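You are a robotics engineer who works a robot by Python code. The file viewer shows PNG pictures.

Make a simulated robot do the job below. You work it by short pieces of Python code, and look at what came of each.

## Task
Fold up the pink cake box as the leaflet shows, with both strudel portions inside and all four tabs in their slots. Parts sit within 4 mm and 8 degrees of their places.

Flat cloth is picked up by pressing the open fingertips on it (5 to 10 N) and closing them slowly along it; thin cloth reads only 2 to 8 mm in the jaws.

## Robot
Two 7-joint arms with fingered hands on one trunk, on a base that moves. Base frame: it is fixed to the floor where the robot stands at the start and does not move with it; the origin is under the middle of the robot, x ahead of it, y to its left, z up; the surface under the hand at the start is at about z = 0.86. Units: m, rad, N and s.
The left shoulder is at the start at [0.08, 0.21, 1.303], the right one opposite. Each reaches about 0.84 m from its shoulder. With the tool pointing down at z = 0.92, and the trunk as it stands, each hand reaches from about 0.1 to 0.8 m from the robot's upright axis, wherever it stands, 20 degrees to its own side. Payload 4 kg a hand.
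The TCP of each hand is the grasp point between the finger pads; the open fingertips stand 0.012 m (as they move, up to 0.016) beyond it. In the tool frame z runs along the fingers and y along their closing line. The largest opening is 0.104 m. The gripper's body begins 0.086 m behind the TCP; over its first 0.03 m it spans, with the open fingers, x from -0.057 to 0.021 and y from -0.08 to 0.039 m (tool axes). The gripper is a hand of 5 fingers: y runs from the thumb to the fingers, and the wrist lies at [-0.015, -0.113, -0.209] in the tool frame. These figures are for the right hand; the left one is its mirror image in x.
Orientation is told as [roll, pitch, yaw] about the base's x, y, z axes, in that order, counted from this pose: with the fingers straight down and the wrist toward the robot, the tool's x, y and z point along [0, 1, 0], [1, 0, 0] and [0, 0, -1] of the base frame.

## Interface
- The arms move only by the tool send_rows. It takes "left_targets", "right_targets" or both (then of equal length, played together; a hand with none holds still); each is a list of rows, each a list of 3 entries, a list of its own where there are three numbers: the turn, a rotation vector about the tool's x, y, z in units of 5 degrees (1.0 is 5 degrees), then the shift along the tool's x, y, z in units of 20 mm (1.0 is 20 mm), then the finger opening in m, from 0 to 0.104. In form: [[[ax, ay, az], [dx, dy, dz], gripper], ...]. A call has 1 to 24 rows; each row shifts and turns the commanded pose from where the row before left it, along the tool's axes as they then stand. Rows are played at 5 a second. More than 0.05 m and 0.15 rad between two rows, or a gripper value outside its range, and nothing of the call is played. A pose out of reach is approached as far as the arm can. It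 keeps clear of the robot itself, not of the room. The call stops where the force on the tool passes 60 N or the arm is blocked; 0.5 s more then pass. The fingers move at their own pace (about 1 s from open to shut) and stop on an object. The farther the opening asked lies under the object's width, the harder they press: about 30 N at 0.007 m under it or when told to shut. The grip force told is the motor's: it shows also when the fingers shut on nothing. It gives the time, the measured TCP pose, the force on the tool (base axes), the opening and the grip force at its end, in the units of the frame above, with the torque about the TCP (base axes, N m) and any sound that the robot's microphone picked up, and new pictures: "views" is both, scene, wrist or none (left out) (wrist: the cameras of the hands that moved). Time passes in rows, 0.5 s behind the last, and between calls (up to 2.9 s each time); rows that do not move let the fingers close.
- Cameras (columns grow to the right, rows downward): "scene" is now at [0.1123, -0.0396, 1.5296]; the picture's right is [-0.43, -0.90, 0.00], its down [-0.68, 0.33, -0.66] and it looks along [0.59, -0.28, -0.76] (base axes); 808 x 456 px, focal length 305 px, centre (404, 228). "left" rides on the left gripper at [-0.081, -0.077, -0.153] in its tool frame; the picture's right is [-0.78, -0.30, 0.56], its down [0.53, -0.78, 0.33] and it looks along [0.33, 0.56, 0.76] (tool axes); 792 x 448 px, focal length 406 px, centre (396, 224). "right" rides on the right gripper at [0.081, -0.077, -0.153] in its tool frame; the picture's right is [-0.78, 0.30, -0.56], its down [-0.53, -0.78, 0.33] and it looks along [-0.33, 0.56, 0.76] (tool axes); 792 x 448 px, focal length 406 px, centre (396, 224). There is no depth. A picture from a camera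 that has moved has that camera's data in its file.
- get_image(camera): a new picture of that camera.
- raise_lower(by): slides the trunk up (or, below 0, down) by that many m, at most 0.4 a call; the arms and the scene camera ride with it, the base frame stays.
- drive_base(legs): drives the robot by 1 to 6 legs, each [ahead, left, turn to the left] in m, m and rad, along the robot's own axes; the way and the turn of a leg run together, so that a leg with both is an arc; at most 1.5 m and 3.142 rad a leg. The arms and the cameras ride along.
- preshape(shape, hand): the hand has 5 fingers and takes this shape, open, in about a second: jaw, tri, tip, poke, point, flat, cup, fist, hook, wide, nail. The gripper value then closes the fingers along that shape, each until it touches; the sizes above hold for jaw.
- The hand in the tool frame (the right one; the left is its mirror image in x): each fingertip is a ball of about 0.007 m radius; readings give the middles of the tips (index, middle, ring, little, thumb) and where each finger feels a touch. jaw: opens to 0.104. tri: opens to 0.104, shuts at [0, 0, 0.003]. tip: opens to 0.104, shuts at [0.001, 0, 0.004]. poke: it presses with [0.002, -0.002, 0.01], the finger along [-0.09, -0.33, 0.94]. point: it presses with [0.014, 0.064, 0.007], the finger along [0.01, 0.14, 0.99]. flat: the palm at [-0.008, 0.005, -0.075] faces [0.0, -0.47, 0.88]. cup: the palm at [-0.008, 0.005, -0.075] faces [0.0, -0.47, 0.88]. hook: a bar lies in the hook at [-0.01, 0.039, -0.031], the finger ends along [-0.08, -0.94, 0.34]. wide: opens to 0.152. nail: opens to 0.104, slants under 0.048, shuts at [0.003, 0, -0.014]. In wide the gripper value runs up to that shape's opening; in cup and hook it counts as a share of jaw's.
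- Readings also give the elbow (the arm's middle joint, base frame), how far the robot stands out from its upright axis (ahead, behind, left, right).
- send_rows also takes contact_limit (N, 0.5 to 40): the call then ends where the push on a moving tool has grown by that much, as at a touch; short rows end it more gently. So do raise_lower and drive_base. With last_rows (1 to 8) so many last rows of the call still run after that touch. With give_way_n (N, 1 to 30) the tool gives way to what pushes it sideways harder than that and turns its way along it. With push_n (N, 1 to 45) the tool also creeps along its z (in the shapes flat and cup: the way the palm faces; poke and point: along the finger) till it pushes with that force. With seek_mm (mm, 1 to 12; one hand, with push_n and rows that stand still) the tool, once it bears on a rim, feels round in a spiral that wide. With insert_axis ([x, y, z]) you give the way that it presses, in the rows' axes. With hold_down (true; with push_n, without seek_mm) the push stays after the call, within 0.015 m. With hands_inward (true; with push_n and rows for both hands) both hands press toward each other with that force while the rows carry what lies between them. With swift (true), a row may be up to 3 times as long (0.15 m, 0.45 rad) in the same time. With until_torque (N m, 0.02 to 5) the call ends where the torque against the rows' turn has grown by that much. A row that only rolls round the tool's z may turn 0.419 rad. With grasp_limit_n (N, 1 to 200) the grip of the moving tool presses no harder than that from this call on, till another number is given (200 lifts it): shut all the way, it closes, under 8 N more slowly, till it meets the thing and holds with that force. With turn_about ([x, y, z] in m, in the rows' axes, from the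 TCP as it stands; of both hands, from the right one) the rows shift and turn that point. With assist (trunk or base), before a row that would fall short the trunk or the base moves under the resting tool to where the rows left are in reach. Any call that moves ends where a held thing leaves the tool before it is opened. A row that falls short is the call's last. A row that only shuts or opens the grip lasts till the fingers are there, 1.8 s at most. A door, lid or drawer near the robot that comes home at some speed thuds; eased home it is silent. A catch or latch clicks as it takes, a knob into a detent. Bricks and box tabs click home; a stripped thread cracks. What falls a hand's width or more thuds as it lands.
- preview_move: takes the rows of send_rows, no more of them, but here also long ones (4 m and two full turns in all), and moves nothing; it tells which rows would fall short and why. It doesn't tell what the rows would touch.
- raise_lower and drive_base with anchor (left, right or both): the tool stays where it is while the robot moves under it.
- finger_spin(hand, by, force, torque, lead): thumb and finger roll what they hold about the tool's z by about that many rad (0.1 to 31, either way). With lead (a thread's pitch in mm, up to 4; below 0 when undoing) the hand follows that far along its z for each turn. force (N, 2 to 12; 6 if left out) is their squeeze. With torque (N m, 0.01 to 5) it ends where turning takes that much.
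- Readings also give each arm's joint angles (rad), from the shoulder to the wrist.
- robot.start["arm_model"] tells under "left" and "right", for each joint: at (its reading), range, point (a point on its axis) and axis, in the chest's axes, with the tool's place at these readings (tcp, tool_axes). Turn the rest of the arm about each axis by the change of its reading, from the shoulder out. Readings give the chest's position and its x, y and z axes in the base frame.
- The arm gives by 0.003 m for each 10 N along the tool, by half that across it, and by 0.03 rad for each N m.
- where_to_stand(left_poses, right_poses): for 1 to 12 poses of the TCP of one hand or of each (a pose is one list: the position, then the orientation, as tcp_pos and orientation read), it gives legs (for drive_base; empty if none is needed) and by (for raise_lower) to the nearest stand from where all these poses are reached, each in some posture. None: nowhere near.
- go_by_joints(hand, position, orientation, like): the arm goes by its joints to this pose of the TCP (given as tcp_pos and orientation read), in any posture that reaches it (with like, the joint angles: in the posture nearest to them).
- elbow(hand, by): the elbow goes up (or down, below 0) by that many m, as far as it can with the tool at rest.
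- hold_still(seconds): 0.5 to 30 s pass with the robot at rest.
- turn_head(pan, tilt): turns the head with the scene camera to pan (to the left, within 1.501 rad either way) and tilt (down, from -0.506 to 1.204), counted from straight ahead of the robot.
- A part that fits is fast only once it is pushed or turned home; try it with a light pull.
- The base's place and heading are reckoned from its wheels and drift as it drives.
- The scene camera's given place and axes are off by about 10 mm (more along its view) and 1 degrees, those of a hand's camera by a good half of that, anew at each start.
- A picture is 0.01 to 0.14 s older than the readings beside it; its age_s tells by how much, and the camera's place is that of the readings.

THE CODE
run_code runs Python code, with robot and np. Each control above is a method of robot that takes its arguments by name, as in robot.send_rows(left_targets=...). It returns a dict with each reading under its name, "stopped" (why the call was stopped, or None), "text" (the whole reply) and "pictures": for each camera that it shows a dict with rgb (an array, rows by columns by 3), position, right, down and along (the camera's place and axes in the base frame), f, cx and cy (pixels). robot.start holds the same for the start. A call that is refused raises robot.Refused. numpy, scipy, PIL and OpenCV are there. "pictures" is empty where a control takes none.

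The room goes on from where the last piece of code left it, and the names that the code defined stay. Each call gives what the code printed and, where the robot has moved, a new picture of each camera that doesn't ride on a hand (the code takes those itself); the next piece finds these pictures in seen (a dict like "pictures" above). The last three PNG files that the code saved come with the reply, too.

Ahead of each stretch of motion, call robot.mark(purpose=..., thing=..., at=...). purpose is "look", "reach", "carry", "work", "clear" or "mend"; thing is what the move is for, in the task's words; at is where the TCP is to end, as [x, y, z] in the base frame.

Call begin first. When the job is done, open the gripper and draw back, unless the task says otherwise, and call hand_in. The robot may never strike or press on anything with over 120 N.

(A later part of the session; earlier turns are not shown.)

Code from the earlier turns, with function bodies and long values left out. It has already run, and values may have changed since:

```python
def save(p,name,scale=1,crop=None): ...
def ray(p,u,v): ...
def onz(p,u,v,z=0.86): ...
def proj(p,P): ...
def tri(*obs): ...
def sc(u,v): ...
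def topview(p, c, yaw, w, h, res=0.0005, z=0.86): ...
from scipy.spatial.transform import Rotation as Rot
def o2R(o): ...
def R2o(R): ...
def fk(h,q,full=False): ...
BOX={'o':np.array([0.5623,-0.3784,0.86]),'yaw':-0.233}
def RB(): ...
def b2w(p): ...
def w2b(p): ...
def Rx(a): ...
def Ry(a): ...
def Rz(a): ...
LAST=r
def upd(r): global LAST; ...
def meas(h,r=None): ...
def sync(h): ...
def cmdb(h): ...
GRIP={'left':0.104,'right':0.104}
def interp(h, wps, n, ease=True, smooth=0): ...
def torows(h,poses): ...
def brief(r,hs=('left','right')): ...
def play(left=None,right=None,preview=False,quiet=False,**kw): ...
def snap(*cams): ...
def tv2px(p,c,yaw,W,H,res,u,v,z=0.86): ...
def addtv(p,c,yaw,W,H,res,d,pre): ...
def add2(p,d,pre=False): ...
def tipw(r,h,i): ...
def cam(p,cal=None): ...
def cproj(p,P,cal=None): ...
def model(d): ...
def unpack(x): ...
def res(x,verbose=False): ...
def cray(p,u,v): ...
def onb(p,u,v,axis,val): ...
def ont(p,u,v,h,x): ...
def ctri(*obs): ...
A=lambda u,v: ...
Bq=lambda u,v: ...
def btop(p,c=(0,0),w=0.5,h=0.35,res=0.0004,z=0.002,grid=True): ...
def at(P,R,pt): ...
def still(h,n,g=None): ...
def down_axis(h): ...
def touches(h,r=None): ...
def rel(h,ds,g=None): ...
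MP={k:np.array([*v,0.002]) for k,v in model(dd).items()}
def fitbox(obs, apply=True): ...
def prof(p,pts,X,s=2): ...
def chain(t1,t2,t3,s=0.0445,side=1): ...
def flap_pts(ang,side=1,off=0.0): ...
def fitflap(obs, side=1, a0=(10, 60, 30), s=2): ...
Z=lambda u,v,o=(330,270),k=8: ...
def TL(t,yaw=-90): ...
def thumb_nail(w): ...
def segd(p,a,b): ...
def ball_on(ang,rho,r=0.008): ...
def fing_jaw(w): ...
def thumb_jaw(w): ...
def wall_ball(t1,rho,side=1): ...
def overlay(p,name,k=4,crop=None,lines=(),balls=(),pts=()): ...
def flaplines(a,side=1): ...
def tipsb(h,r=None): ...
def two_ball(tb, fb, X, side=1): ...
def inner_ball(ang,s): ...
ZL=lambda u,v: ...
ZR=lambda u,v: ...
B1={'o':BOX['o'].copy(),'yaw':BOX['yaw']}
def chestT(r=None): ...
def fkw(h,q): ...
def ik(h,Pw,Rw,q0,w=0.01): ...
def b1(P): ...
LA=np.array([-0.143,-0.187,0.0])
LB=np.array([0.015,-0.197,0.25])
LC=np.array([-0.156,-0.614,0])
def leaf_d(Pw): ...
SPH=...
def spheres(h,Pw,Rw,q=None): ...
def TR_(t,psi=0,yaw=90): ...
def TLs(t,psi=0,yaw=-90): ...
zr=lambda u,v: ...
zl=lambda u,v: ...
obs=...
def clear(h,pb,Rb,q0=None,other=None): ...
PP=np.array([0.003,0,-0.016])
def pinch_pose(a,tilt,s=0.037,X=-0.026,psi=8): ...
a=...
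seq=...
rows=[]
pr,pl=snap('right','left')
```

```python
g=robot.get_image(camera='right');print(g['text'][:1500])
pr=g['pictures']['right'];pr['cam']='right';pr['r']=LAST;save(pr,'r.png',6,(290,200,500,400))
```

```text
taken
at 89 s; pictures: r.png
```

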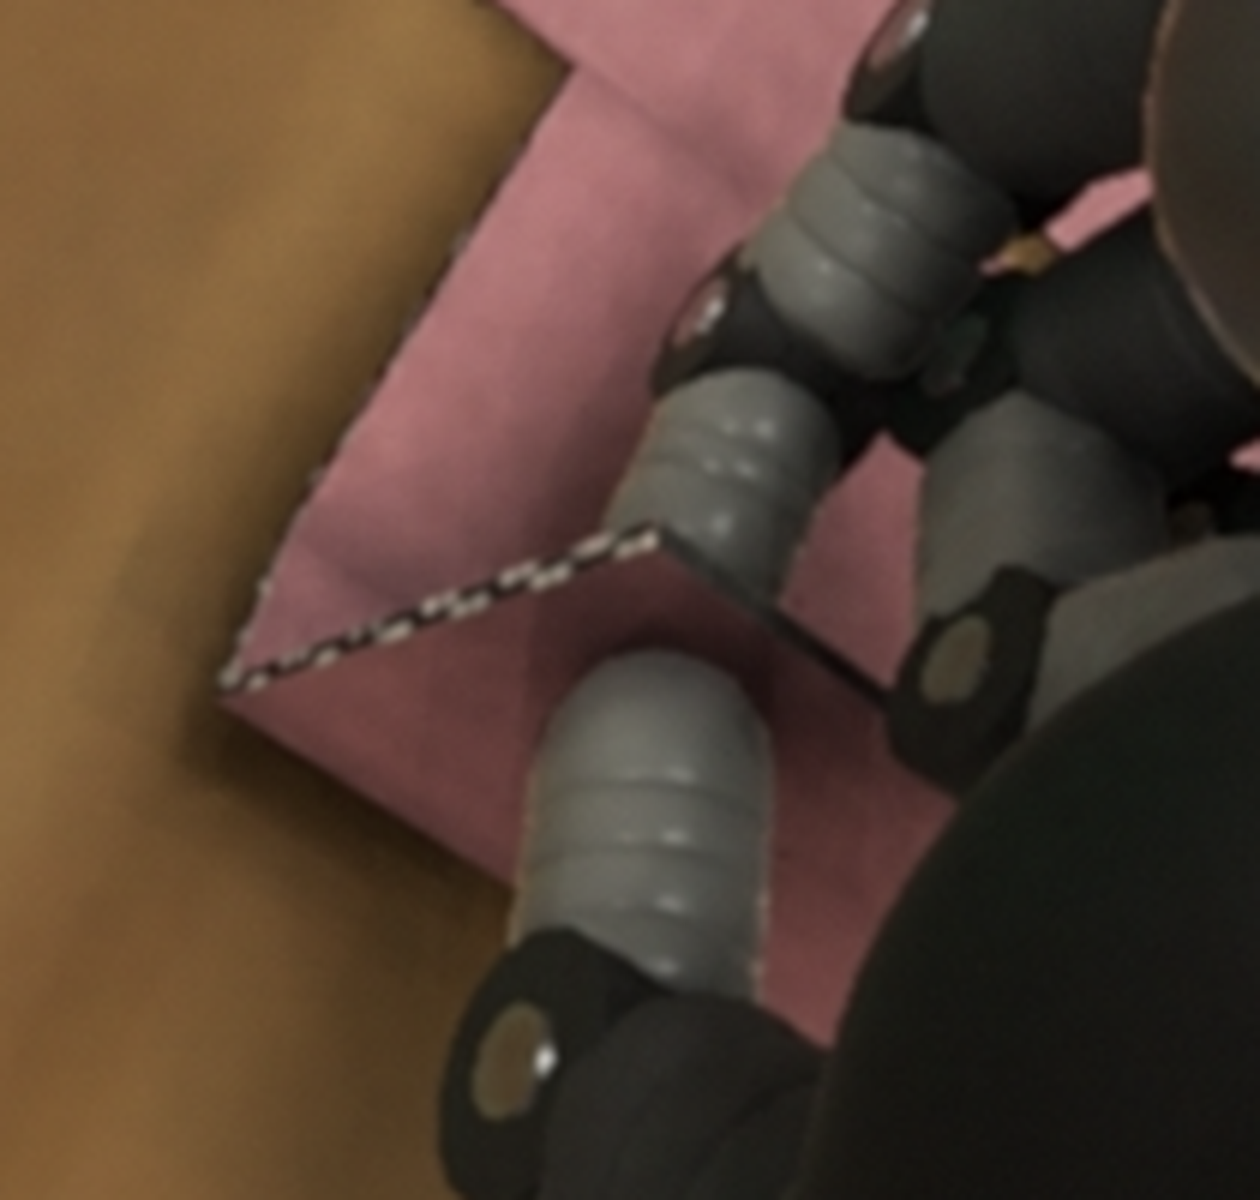

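```python
r=upd(robot.hold_still(seconds=0.5));brief(r,('right',));print(touches('right'))
pr,pl=snap('right','left')
zr=lambda u,v:Z(u,v,(290,200),6)
a=fitflap([(pr,[('FR',740,396),('RRF',*zr(572,68)),('SFR',856,279),('c2f',*zr(298,540)),('c3f',*zr(225,692)),('ef',*zr(655,535))])],-1,(3,20,95))
T=tipsb('right');print((T[0]+T[4])/2, np.array(LAST['right_fingertips'])[[0,4]])
save(pl,'l.png',6,(180,0,420,160))
```

```text
t 89.2 stopped: None
right tcp [-0.0254 -0.1298  0.0252] rpy [-7.8495 22.9183 90.2324] F [ 1.7658 -1.8116  1.7   ] w 0.0025 gf 9.1
   index [-0.0321 -0.1186  0.036 ] thumb [-0.0301 -0.1308  0.0415] q [-0.119, 0.339, -0.372, 1.564, 0.243, -1.628, -0.908]
  > left_mean force: [0.65, 2.51, 13.59]
  > left_still pressing with: 15
  > left_touch: [[-0.0101, 0.0212, 0.0122], -, -, -, -]
  > right_mean force: [0.21, -1.09, 1.21]
  > right_touch: [[0.0037, 0.0025, -0.0157], -, -, -, [-0.0007, -0.002, -0.0105]]
([[0.0037, 0.0025, -0.0157], None, None, None, [-0.0007, -0.002, -0.0105]], [array([-0.0313, -0.1217,  0.0381]), None, None, None, array([-0.0262, -0.1276,  0.0356])])
angles [  5.7  13.7 103.9] +- [1.2 3.7 3. ] cost 12.4 shifts [array([-0.0028, -0.    , -0.0017])]
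[[-0.084, 0.001], [-0.1283, 0.0054], [-0.1421, 0.0103], [-0.1177, 0.0475]]
[-0.0311 -0.1247  0.0387] [[ 0.0046  0.0062 -0.0151]
 [ 0.0026 -0.0072 -0.0151]]
at 89 s; pictures: scene, l.png
```

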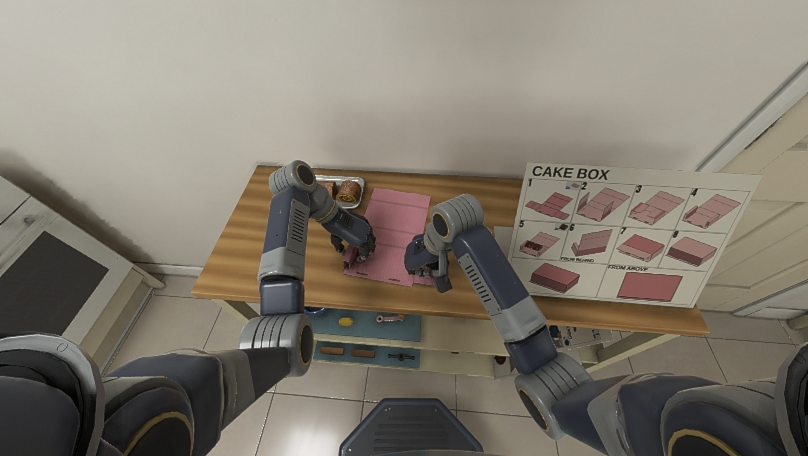

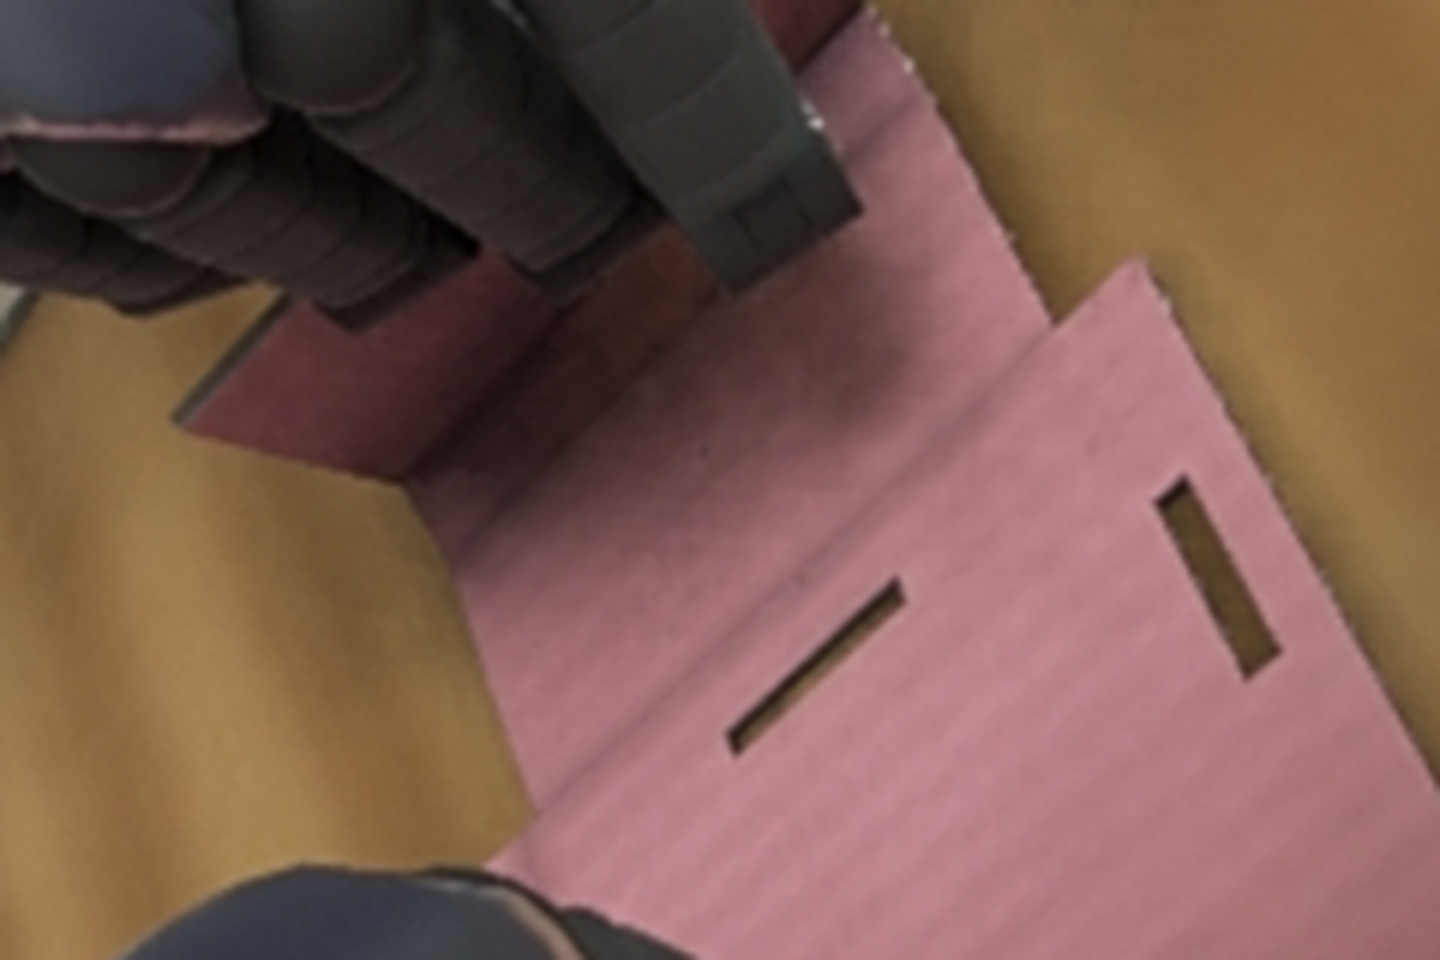

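```python
from scipy.optimize import minimize
def simc(path,rest,a0,s=0.0333,kp=1.5,el=25,off=0):
    # path: list of (Y,z,tilt) (Y>0); returns states
    rest=np.array(rest,float);a=np.array(a0,float);out=[]
    for y,z,t in path:
        def E(x):
            d=np.abs(x-rest);e=np.where(d<el,0.5*d*d,el*(d-el/2)+0.02*(d-el)**2).sum()
            c=chain(*x,s=s)[-1]
            return (e+0.5*kp*(x.sum()-90-t-off)**2+0.5*2e8*((c[0]-y)**2+(c[1]-z)**2)+50*min(x[0],0)**2)/100
        a=minimize(E,a,method='Nelder-Mead',options=dict(xatol=0.05,fatol=1e-4)).x
        d=a-rest;rest=rest+np.sign(d)*np.maximum(np.abs(d)-el,0);out.append((a.copy(),rest.copy()))
    return out
def mk(keys,n=4,s=0.0333):
    P=[]
    for (a,t),(b,u) in zip(keys[:-1],keys[1:]):
        for f in np.arange(1,n+1)/n:
            x=np.array(a)*(1-f)+np.array(b)*f;P.append((*chain(*x,s=s)[-1],t*(1-f)+u*f))
    return P
for keys in ([((5,14,102),23),((2,35,95),36),((0,55,92),46),((0,72,90),50),((20,62,76),51),((38,50,68),52),((52,42,64),52)],
             [((5,14,102),23),((2,35,95),32),((0,55,92),40),((0,78,90),48),((20,62,76),51),((38,50,68),52),((52,42,64),52)],
             [((5,14,102),23),((12,35,90),36),((22,50,82),46),((32,58,78),50),((42,58,74),52),((52,55,70),52)]):
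    for kp in (0.7,1.5):
        o=simc(mk(keys),(0,0,77),(5,14,102),kp=kp)
        print(kp,[ (x[0].round().astype(int).tolist()) for x in o[3::4]],'rest',o[-1][1].round())
```

```text
0.7 [[5, 24, 104], [4, 45, 102], [1, 68, 93], [22, 56, 82], [39, 45, 73], [53, 39, 67]] rest [28. 43. 81.]
1.5 [[4, 27, 102], [1, 52, 95], [0, 71, 90], [20, 61, 76], [38, 50, 68], [51, 43, 63]] rest [26. 46. 77.]
0.7 [[5, 26, 103], [2, 49, 97], [0, 77, 90], [18, 68, 70], [36, 57, 61], [50, 51, 55]] rest [25. 66. 78.]
1.5 [[4, 27, 102], [0, 54, 92], [0, 77, 90], [0, 116, 15], [31, 84, 30], [45, 77, 25]] rest [20. 91. 40.]
0.7 [[15, 25, 99], [25, 40, 92], [35, 49, 87], [45, 47, 85], [55, 43, 82]] rest [30. 24. 77.]
1.5 [[14, 26, 97], [23, 44, 87], [32, 56, 79], [43, 55, 77], [53, 51, 74]] rest [28. 31. 77.]
at 89 s; pictures: none, as the robot has not moved
```

```python
p,R=meas('right')
def tool_on_x(pic,u,v,x):
    o,d=cray(pic,u,v);o=R.T@(w2b(o)-p);d=R.T@(RB().T@d);t=(x-o[0])/d[0];return o+t*d
for nm,(u,v) in dict(DIP=(700,315),PIP=(888,40)).items():
    for x in (0.012,0.015): print(nm,x,tool_on_x(pr,290+u/6,200+v/6,x))
for (u,v) in [(860,210),(735,298),(815,115)]:
    for x in (0.013,-0.002): print(u,v,x,tool_on_x(pl,180+u/6,v/6,x))
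print(np.array(LAST['right_fingertips']))
```

```text
DIP 0.012 [ 0.012   0.025  -0.0166]
DIP 0.015 [ 0.015   0.0211 -0.0224]
PIP 0.012 [ 0.012   0.0447 -0.0307]
PIP 0.015 [ 0.015   0.0399 -0.0359]
860 210 0.013 [ 0.013   0.0691 -0.0665]
860 210 -0.002 [-0.002  -0.036   0.0959]
735 298 0.013 [ 0.013   0.1193 -0.1452]
735 298 -0.002 [-0.002   0.0581 -0.0515]
815 115 0.013 [ 0.013   0.0501 -0.0521]
815 115 -0.002 [-0.002  -0.0715  0.123 ]
[[ 0.0046  0.0062 -0.0151]
 [-0.0091 -0.0025 -0.0587]
 [-0.0252 -0.0041 -0.066 ]
 [-0.0365 -0.0051 -0.0699]
 [ 0.0026 -0.0072 -0.0151]]
at 89 s; pictures: none, as the robot has not moved
```

```python
PP=np.array([0.0036,-0.0005,-0.0151])
p,R=cmdb('right');c0=p+R@PP;print(c0, chain(5,14,102,s=0.0333,side=-1)[-1])
def ppose(a,tilt,s=0.0333,psi=8):
    c=chain(*a,s=s,side=-1)[-1];R=TR_(tilt,psi);return (at([c0[0],*c],R,PP),R,0.0)
keys=[((2,33,96),33),((0,50,92),40),((0,64,90),43),((8,62,84),46),((22,55,77),50),((38,47,70),52),((54,39,66),52)]
wps=[ppose(a,t) for a,t in keys]
for w in wps: print(w[0],clear('right',w[0],w[1]))
rows=interp('right',wps,16,ease=False)
play(right=rows,preview=True)
```

```text
[-0.0302 -0.1253  0.04  ] [-0.1251  0.0382]
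[-0.0245 -0.1261  0.0237] (array([-0.2 ,  0.43, -0.43,  1.44,  0.15, -1.71, -0.81]), np.float64(0.0), 'hands', np.float64(0.057), 'leaf', np.float64(0.121))
[-0.0245 -0.1206  0.0214] (array([-0.26,  0.51, -0.46,  1.33,  0.1 , -1.75, -0.76]), np.float64(0.0001), 'hands', np.float64(0.042), 'leaf', np.float64(0.132))
[-0.0245 -0.1145  0.0179] (array([-0.3 ,  0.55, -0.47,  1.25,  0.09, -1.76, -0.73]), np.float64(0.0001), 'hands', np.float64(0.032), 'leaf', np.float64(0.141))
[-0.0245 -0.1132  0.0252] (array([-0.33,  0.58, -0.48,  1.22,  0.08, -1.8 , -0.71]), np.float64(0.0001), 'hands', np.float64(0.03), 'leaf', np.float64(0.146))
[-0.0245 -0.1094  0.0369] (array([-0.37,  0.64, -0.49,  1.16,  0.07, -1.86, -0.69]), np.float64(0.0001), 'hands', np.float64(0.027), 'leaf', np.float64(0.155))
[-0.0245 -0.1012  0.0478] (array([-0.4 ,  0.69, -0.49,  1.11,  0.08, -1.89, -0.67]), np.float64(0.0001), 'hands', np.float64(0.025), 'leaf', np.float64(0.166))
[-0.0245 -0.0894  0.0543] (array([-0.43,  0.72, -0.49,  1.07,  0.09, -1.89, -0.66]), np.float64(0.0001), 'hands', np.float64(0.015), 'leaf', np.float64(0.178))
every row is in reach
right fingertips at the last pose, as now bent (base frame): [[0.441, -0.351, 0.917], [0.461, -0.327, 0.951], [0.477, -0.328, 0.959], [0.489, -0.33, 0.964], [0.439, -0.359, 0.929]]
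at 89 s; pictures: scene
```

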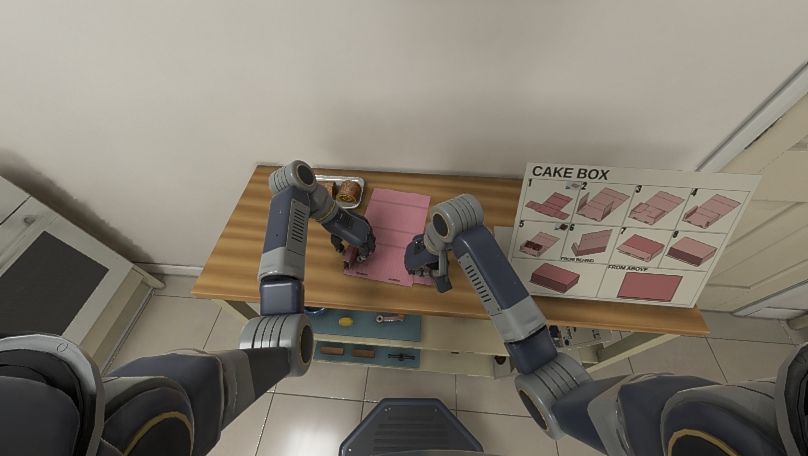

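```python
K=[((5,14,102),23)]+keys
rows=[]
for (a,t),(b,u) in zip(K[:-1],K[1:]):
    for f in (0.5,1):
        p,R,g=ppose(np.array(a)*(1-f)+np.array(b)*f,t*(1-f)+u*f);rows.append((p+[0,0,0.0012],R,0.0))
robot.mark(purpose='work',thing='right side flap of the cake box',at=b2w(rows[-1][0]).tolist())
r=play(right=rows,contact_limit=10)
print(touches('right'))
pr,pl=snap('right','left');save(pr,'r.png',2);save(pl,'l.png',2)
```

```text
t 92.9 stopped: None
left tcp [-0.0064  0.0754  0.0156] rpy [ -0.0573   5.6723 -90.0774] F [-0.7786  2.0673 16.2   ] w 0.0268 gf 0.1
   index [-0.0126  0.0559  0.0098] thumb [-0.0057  0.0964  0.0145] q [0.023, 0.562, 0.059, 1.141, 0.51, -1.831, -1.749]
right tcp [-0.0253 -0.0891  0.0544] rpy [-7.9641 52.311  90.0032] F [-1.5473 -2.0823  0.2   ] w 0.0001 gf 8.4
   index [-0.031  -0.075   0.0573] thumb [-0.03   -0.0834  0.0699] q [-0.435, 0.73, -0.494, 1.072, 0.089, -1.899, -0.653]
  > left_still pressing with: 15
  > left_touch: [[-0.0093, 0.0207, 0.0122], -, -, -, -]
  > right_touch: [[0.0042, 0.0021, -0.0148], -, -, -, [-0.0005, -0.0026, -0.0083]]
  > right joints allow a turn about the tool's z of: [1.222, -0.873]
([[0.0042, 0.0021, -0.0148], None, None, None, [-0.0005, -0.0026, -0.0083]], [array([-0.0315, -0.0767,  0.0613]), None, None, None, array([-0.0259, -0.0841,  0.0615])])
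at 93 s; pictures: scene, r.png, l.png
```

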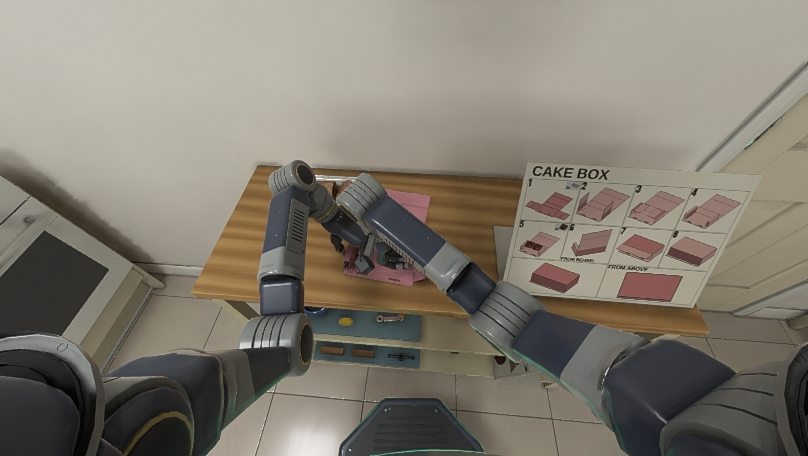

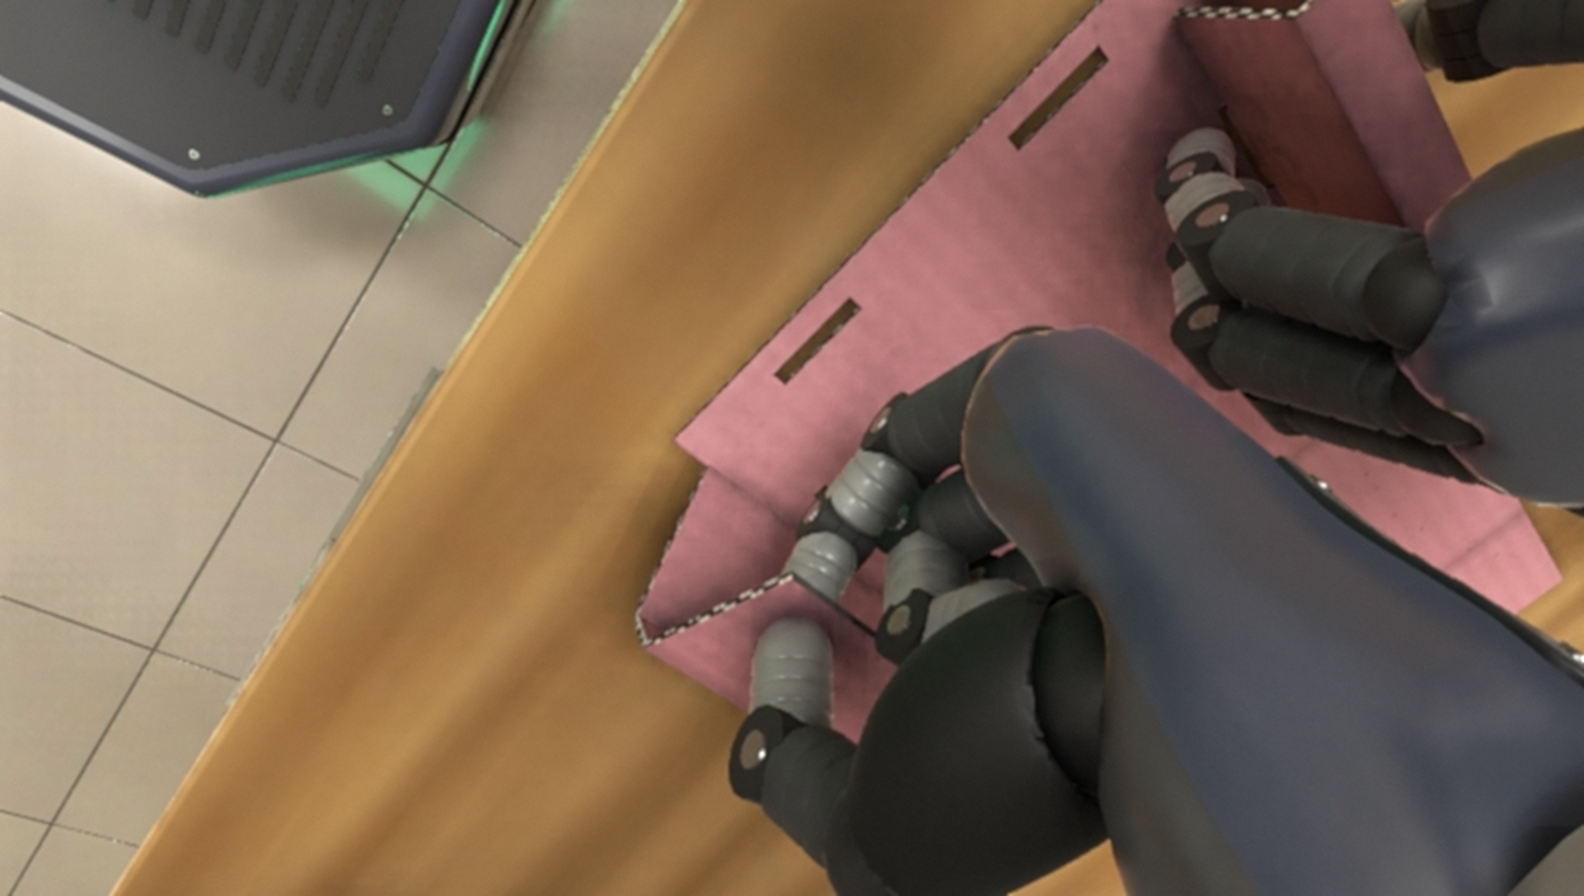

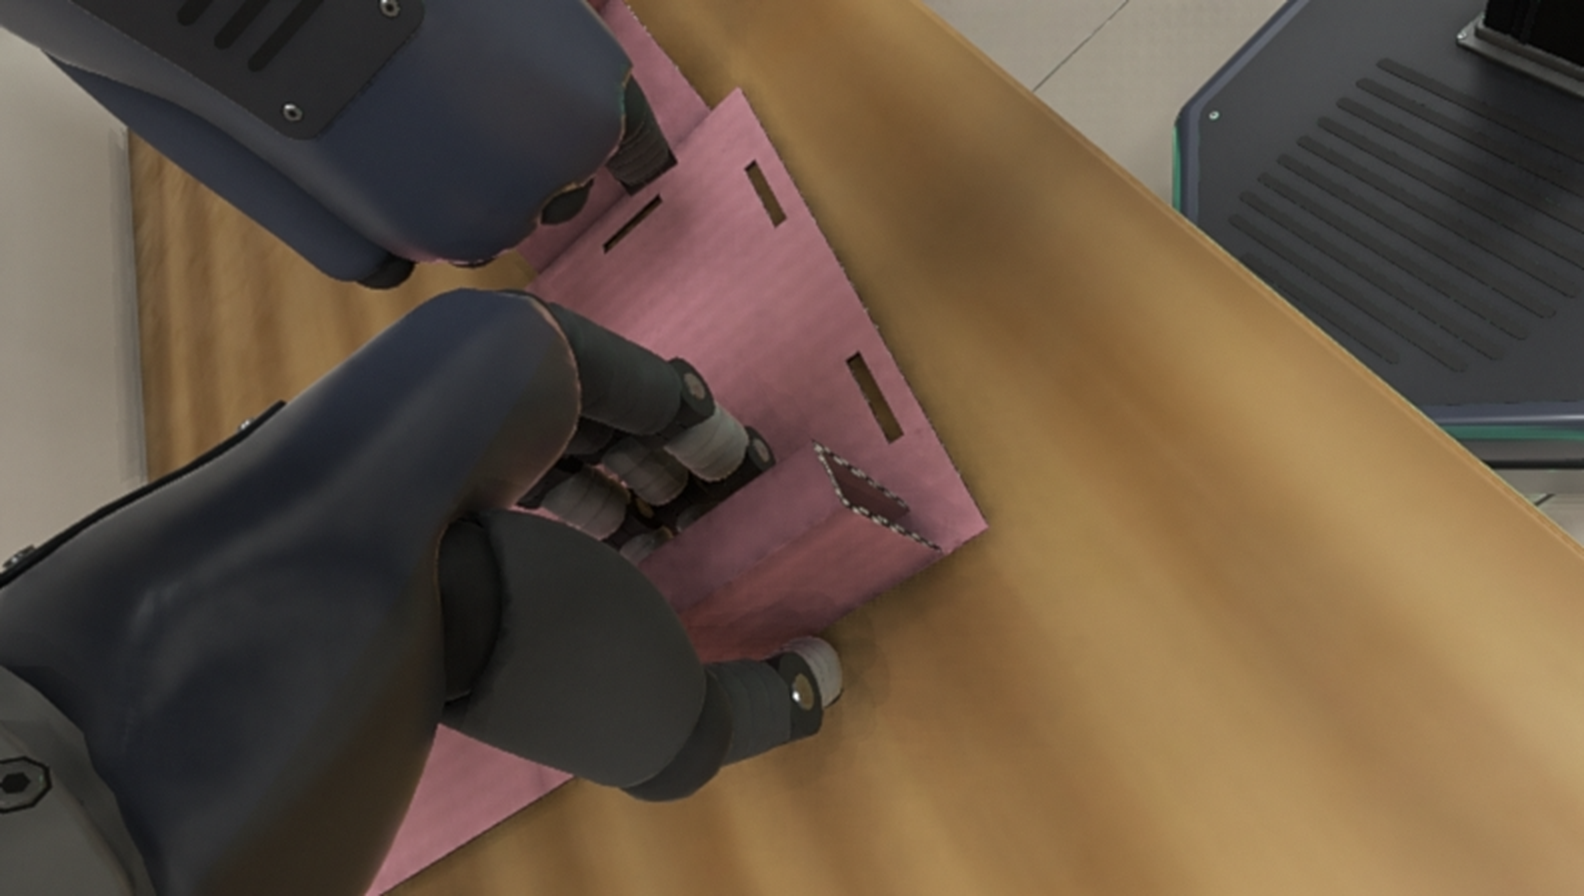

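```python
a=fitflap([(pr,[('FR',676,438),('RRF',706,467),('SFR',817,341),('SFL',1058,98),('c2f',638,615),('c3f',645,643),('ef',791,575)])],-1,(54,39,66))
save(pr,'r.png',6,(540,0,760,150))
T=tipsb('right');print((T[0]+T[4])/2)
```

```text
angles [48.1 53.3 56.1] +- [1.  2.2 2. ] cost 12.1 shifts [array([-0.0016, -0.0004, -0.0016])]
[[-0.084, 0.001], [-0.1137, 0.0341], [-0.1108, 0.0485], [-0.0697, 0.0656]]
[-0.0305 -0.0792  0.0636]
at 93 s; pictures: r.png
```

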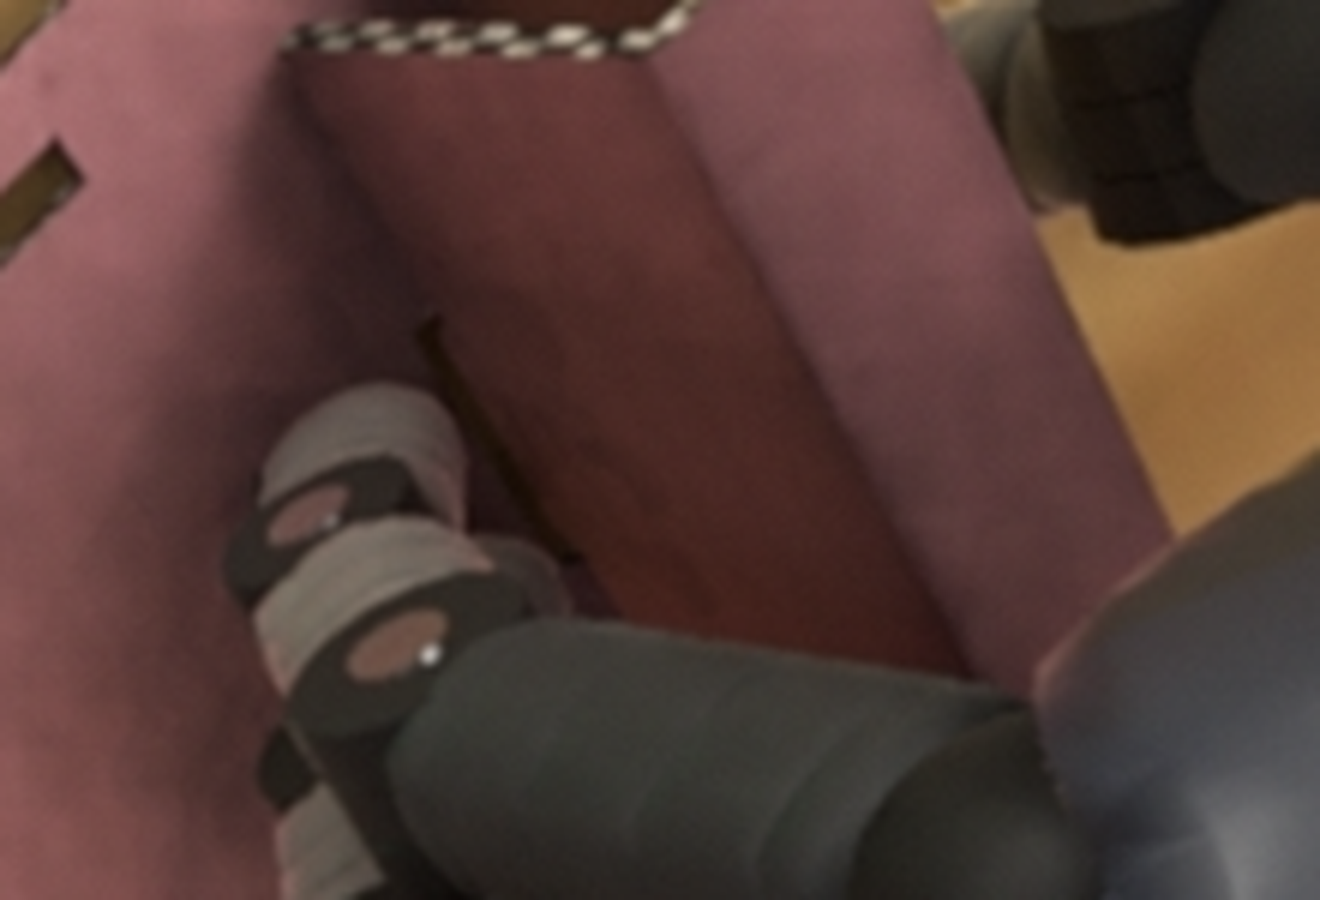

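```python
for psi in (0,8):
  for t in (-20,-27):
    R=TR_(t,psi);p=at([-0.009,-0.140,0.0125],R,thumb_jaw(0.065));print(psi,t,p,clear('right',p,R,np.array([0.157,0.047,-0.112,1.606,0.834,-1.389,-1.485])))
print([w2b(B1['o']+Rot.from_euler('z',B1['yaw']).as_matrix()@x).round(3) for x in (LA,LB,LC)])
```

```text
0 -20 [-0.009  -0.1037  0.0289] (array([ 0.09,  0.22, -0.13,  1.42,  1.  , -1.41, -1.38]), np.float64(0.0), 'hands', np.float64(0.066), 'leaf', np.float64(0.011))
0 -27 [-0.009  -0.106   0.0332] (array([ 0.12,  0.2 , -0.09,  1.38,  1.13, -1.42, -1.48]), np.float64(0.0001), 'hands', np.float64(0.078), 'leaf', np.float64(0.003))
8 -20 [-0.0094 -0.1037  0.0289] (array([ 0.09,  0.12, -0.14,  1.53,  0.97, -1.29, -1.44]), np.float64(0.0), 'hands', np.float64(0.066), 'leaf', np.float64(0.036))
8 -27 [-0.0094 -0.106   0.0332] (array([ 0.13,  0.1 , -0.11,  1.49,  1.11, -1.3 , -1.55]), np.float64(0.0), 'hands', np.float64(0.078), 'leaf', np.float64(0.028))
[array([-0.022, -0.287,  0.   ]), array([ 0.136, -0.272,  0.25 ]), array([ 0.034, -0.711,  0.   ])]
at 93 s; pictures: none, as the robot has not moved
```

```python
p,R=cmdb('right')
rows=[(p+[0,0.003,0.0026],R,0.0),(p+[0,0.0055,0.0045],R,0.0),(p+[0,0.0055,0.0045],R,0.012),(p+[0,0.005,0.007],TR_(49,8),0.03)]
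W=[([-0.022,-0.087,0.070],42,0.045),([-0.019,-0.092,0.076],34,0.06),([-0.016,-0.097,0.081],26,0.075),([-0.013,-0.101,0.084],18,0.09),([-0.011,-0.104,0.085],11,0.1),([-0.010,-0.105,0.085],6,0.104)]
rows+=[(np.array(P),TR_(t,8),w) for P,t,w in W]
robot.mark(purpose='work',thing='right side wall of the cake box',at=b2w(rows[-1][0]).tolist())
r=play(right=rows)
r=upd(robot.preshape(shape='jaw',hand='right'));GRIP['right']=0.104;brief(r)
pr,pl=snap('right','left');save(pr,'r.png',2);save(pl,'l.png',2)
```

```text
t 96.0 stopped: None
left tcp [-0.0067  0.0763  0.016 ] rpy [ -0.0573   5.6723 -90.0774] F [-0.7872  1.3965 16.1   ] w 0.0266 gf 0.0
   index [-0.0129  0.0568  0.0102] thumb [-0.0061  0.0973  0.0149] q [0.023, 0.562, 0.059, 1.14, 0.51, -1.829, -1.747]
right tcp [-0.009  -0.1044  0.0844] rpy [-7.9068  5.8442 90.347 ] F [-0.1393 -0.4007 -1.3   ] w 0.0921 gf 0.0
   index [-0.0092 -0.0465  0.0767] thumb [-0.01   -0.1628  0.0884] q [-0.101, 0.358, -0.229, 1.676, 0.482, -1.611, -0.97]
  > left_still pressing with: 15
  > left_touch: [[-0.0103, 0.0195, 0.0123], -, -, -, -]
  > right joints allow a turn about the tool's z of: [4.189, -2.793]
t 97.2 stopped: None
left tcp [-0.0068  0.0767  0.0156] rpy [ -0.1719   5.6723 -90.192 ] F [-1.6351  1.5416 14.    ] w 0.0274 gf 0.1
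   index [-0.0131  0.0572  0.0099] thumb [-0.0061  0.0977  0.0145] q [0.023, 0.562, 0.059, 1.14, 0.51, -1.829, -1.747]
right tcp [-0.0089 -0.1041  0.0841] rpy [-8.0787  6.0734 90.2897] F [-0.5836 -0.1714 -0.1   ] w 0.1013 gf 0.1
   index [-0.0148 -0.0467  0.0744] thumb [-0.0079 -0.1623  0.0886] q [-0.101, 0.36, -0.229, 1.674, 0.478, -1.613, -0.969]
  > left_still pressing with: 15
  > left_touch: [[-0.0096, 0.0207, 0.0121], -, -, -, -]
at 97 s; pictures: scene, r.png, l.png
```

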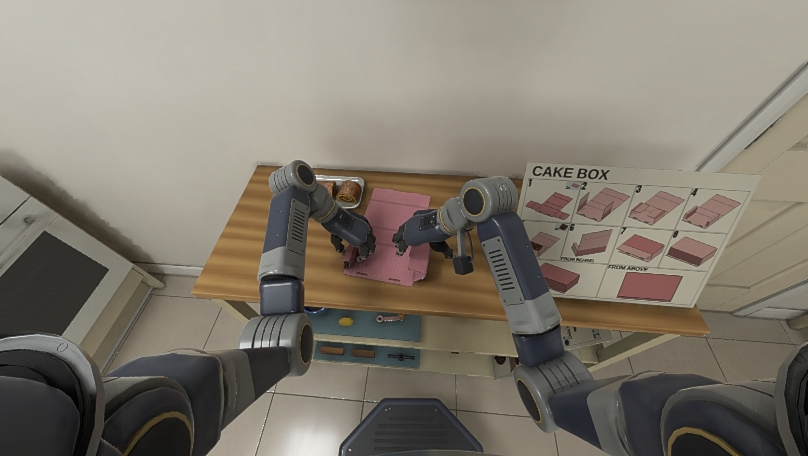

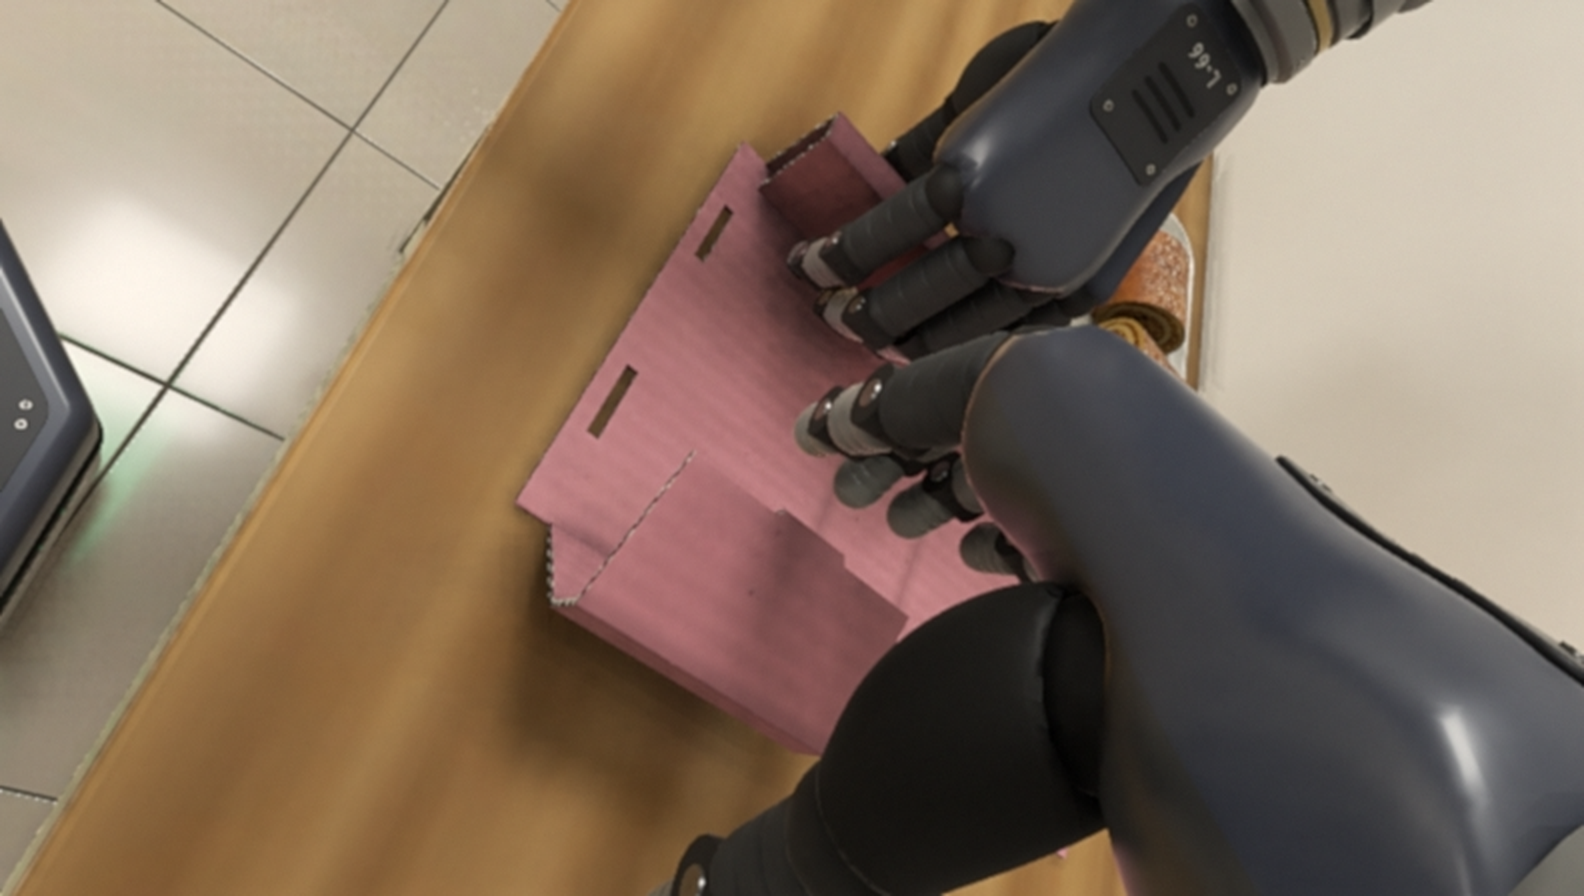

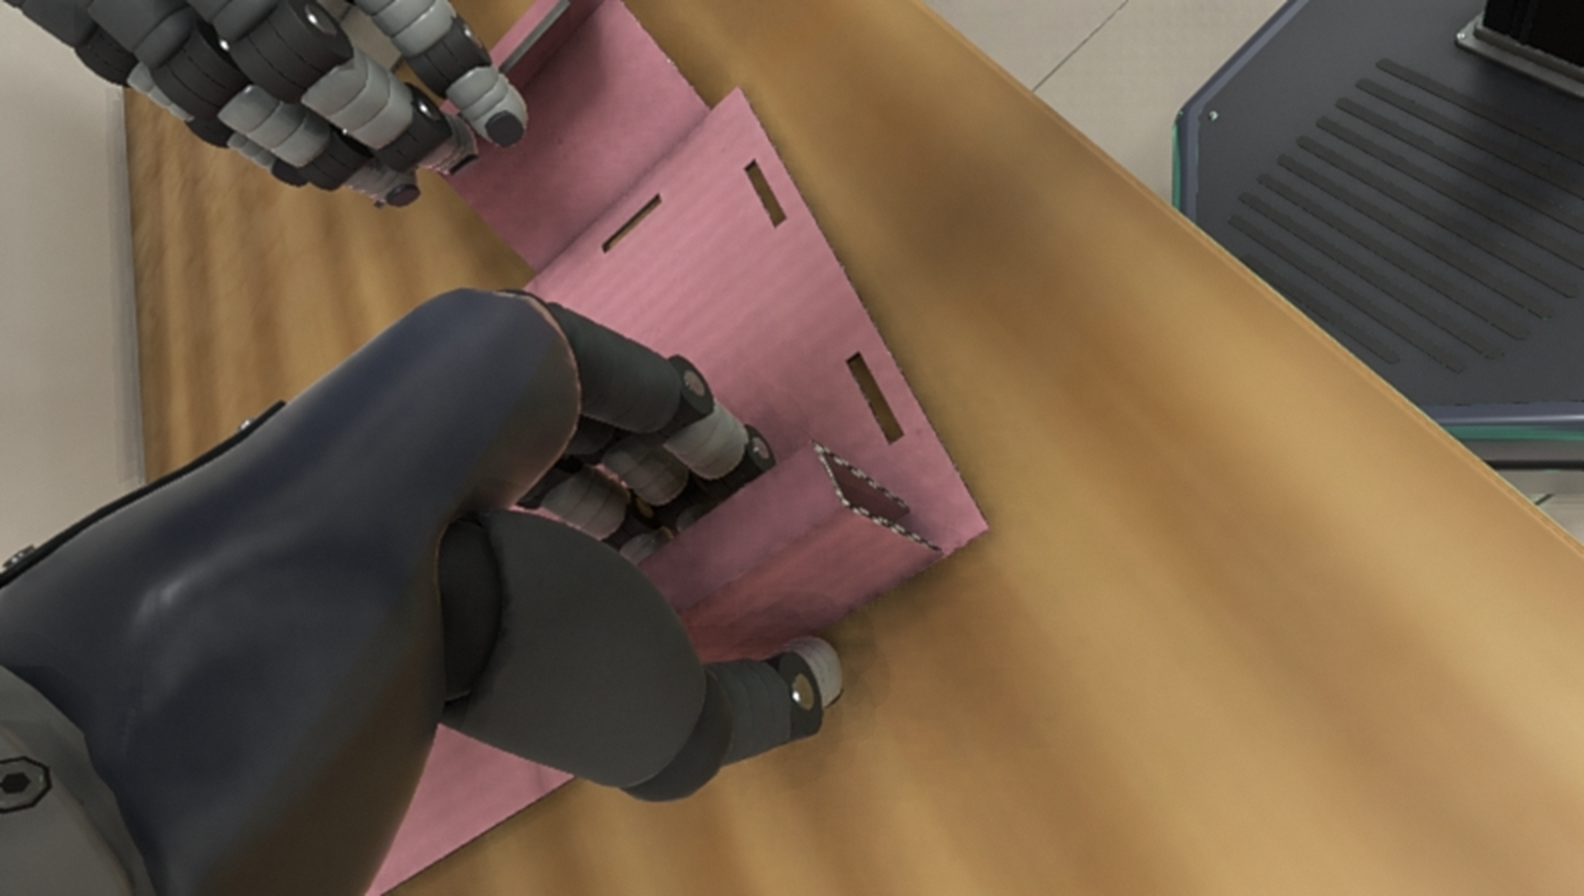

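```python
print(BOX)
fitbox([(pl,'FR',739,86),(pl,'FL',989,528),(pl,'SFR',765,192),(pl,'SFL',874,397),(pl,'SR',632,223),(pl,'RRF',712,109)],apply=False)
fitbox([(pr,'FR',517,501),(pr,'FL',745,141),(pr,'SFR',612,401),(pr,'SFL',714,232),(pr,'RRF',552,525)],apply=False)
a=fitflap([(pr,[('FR',517,501),('RRF',552,525),('SFR',612,401),('SFL',714,232),('c2f',553,603),('c3f',575,601),('ef',694,452),('eb',907,619)])],-1,(27,39,75))
```

```text
{'o': array([ 0.5015, -0.2979,  0.86  ]), 'yaw': np.float64(-0.45085195485214824)}
shift [0.0003 0.0001 0.    ] dyaw 0.22921072786597713 res [ 0.2 -0.1 -0.8 -0.8  0.6  0.7  0.3 -0.   0.1  0.2  0.5  0.6]
shift [-0.0045 -0.0014  0.    ] dyaw 0.5298813762916015 res [-0.3  1.   0.4 -1.4  0.9  0.1  1.  -0.1 -1.1 -0.1]
angles [52.3 33.9 73.1] +- [0.6 2.  2.2] cost 12.1 shifts [array([-0.0038, -0.0006, -0.0019])]
[[-0.084, 0.001], [-0.1112, 0.0362], [-0.1121, 0.0509], [-0.0705, 0.0665]]
at 97 s; pictures: none, as the robot has not moved
```

```python
XR=-0.009
def tpose(y,z,t,w,psi):
    R=TR_(t,psi);return (at([XR,-y,z],R,thumb_jaw(w)),R,w)
wps=[tpose(0.152,0.058,-9,0.092,7),tpose(0.138,0.032,-22,0.080,6),tpose(0.124,0.0225,-27,0.068,5),tpose(0.1165,0.0215,-27,0.066,5)]
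for w in wps: print(clear('right',w[0],w[1]))
rows=interp('right',wps,9,smooth=1)
robot.mark(purpose='reach',thing='right side wall of the cake box',at=b2w(rows[-1][0]).tolist())
r=play(right=rows,grasp_limit_n=6)
pr,pl=snap('right','left');save(pr,'r.png',2);save(pl,'l.png',2)
```

```text
(array([-0.03,  0.23, -0.14,  1.65,  0.72, -1.45, -1.16]), np.float64(0.0001), 'hands', np.float64(0.067), 'leaf', np.float64(0.075))
(array([ 0.02,  0.16, -0.07,  1.55,  0.99, -1.35, -1.38]), np.float64(0.0001), 'hands', np.float64(0.074), 'leaf', np.float64(0.039))
(array([ 0.02,  0.15, -0.04,  1.47,  1.1 , -1.32, -1.47]), np.float64(0.0002), 'hands', np.float64(0.069), 'leaf', np.float64(0.023))
(array([ 0.  ,  0.16, -0.05,  1.46,  1.09, -1.3 , -1.47]), np.float64(0.0002), 'hands', np.float64(0.063), 'leaf', np.float64(0.022))
t 99.5 stopped: None
left tcp [-0.0069  0.0765  0.0161] rpy [ -0.0573   5.6723 -90.192 ] F [-1.4086  1.7623 15.8   ] w 0.0263 gf 0.1
   index [-0.0131  0.057   0.0103] thumb [-0.0062  0.0975  0.015 ] q [0.023, 0.562, 0.059, 1.14, 0.51, -1.831, -1.747]
right tcp [-0.0077 -0.0821  0.0402] rpy [ -4.8128 -27.2155  90.1751] F [ 0.2672 -0.0929  0.6   ] w 0.067 gf 0.1
   index [-0.0137 -0.0434  0.0544] thumb [-0.0072 -0.1175  0.019 ] q [0.016, 0.162, -0.065, 1.454, 1.101, -1.297, -1.468]
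  > left_still pressing with: 15
  > left_touch: [[-0.01, 0.0208, 0.0116], -, -, -, -]
  > right joints allow a turn about the tool's z of: [3.665, -2.618]
at 100 s; pictures: scene, r.png, l.png
```

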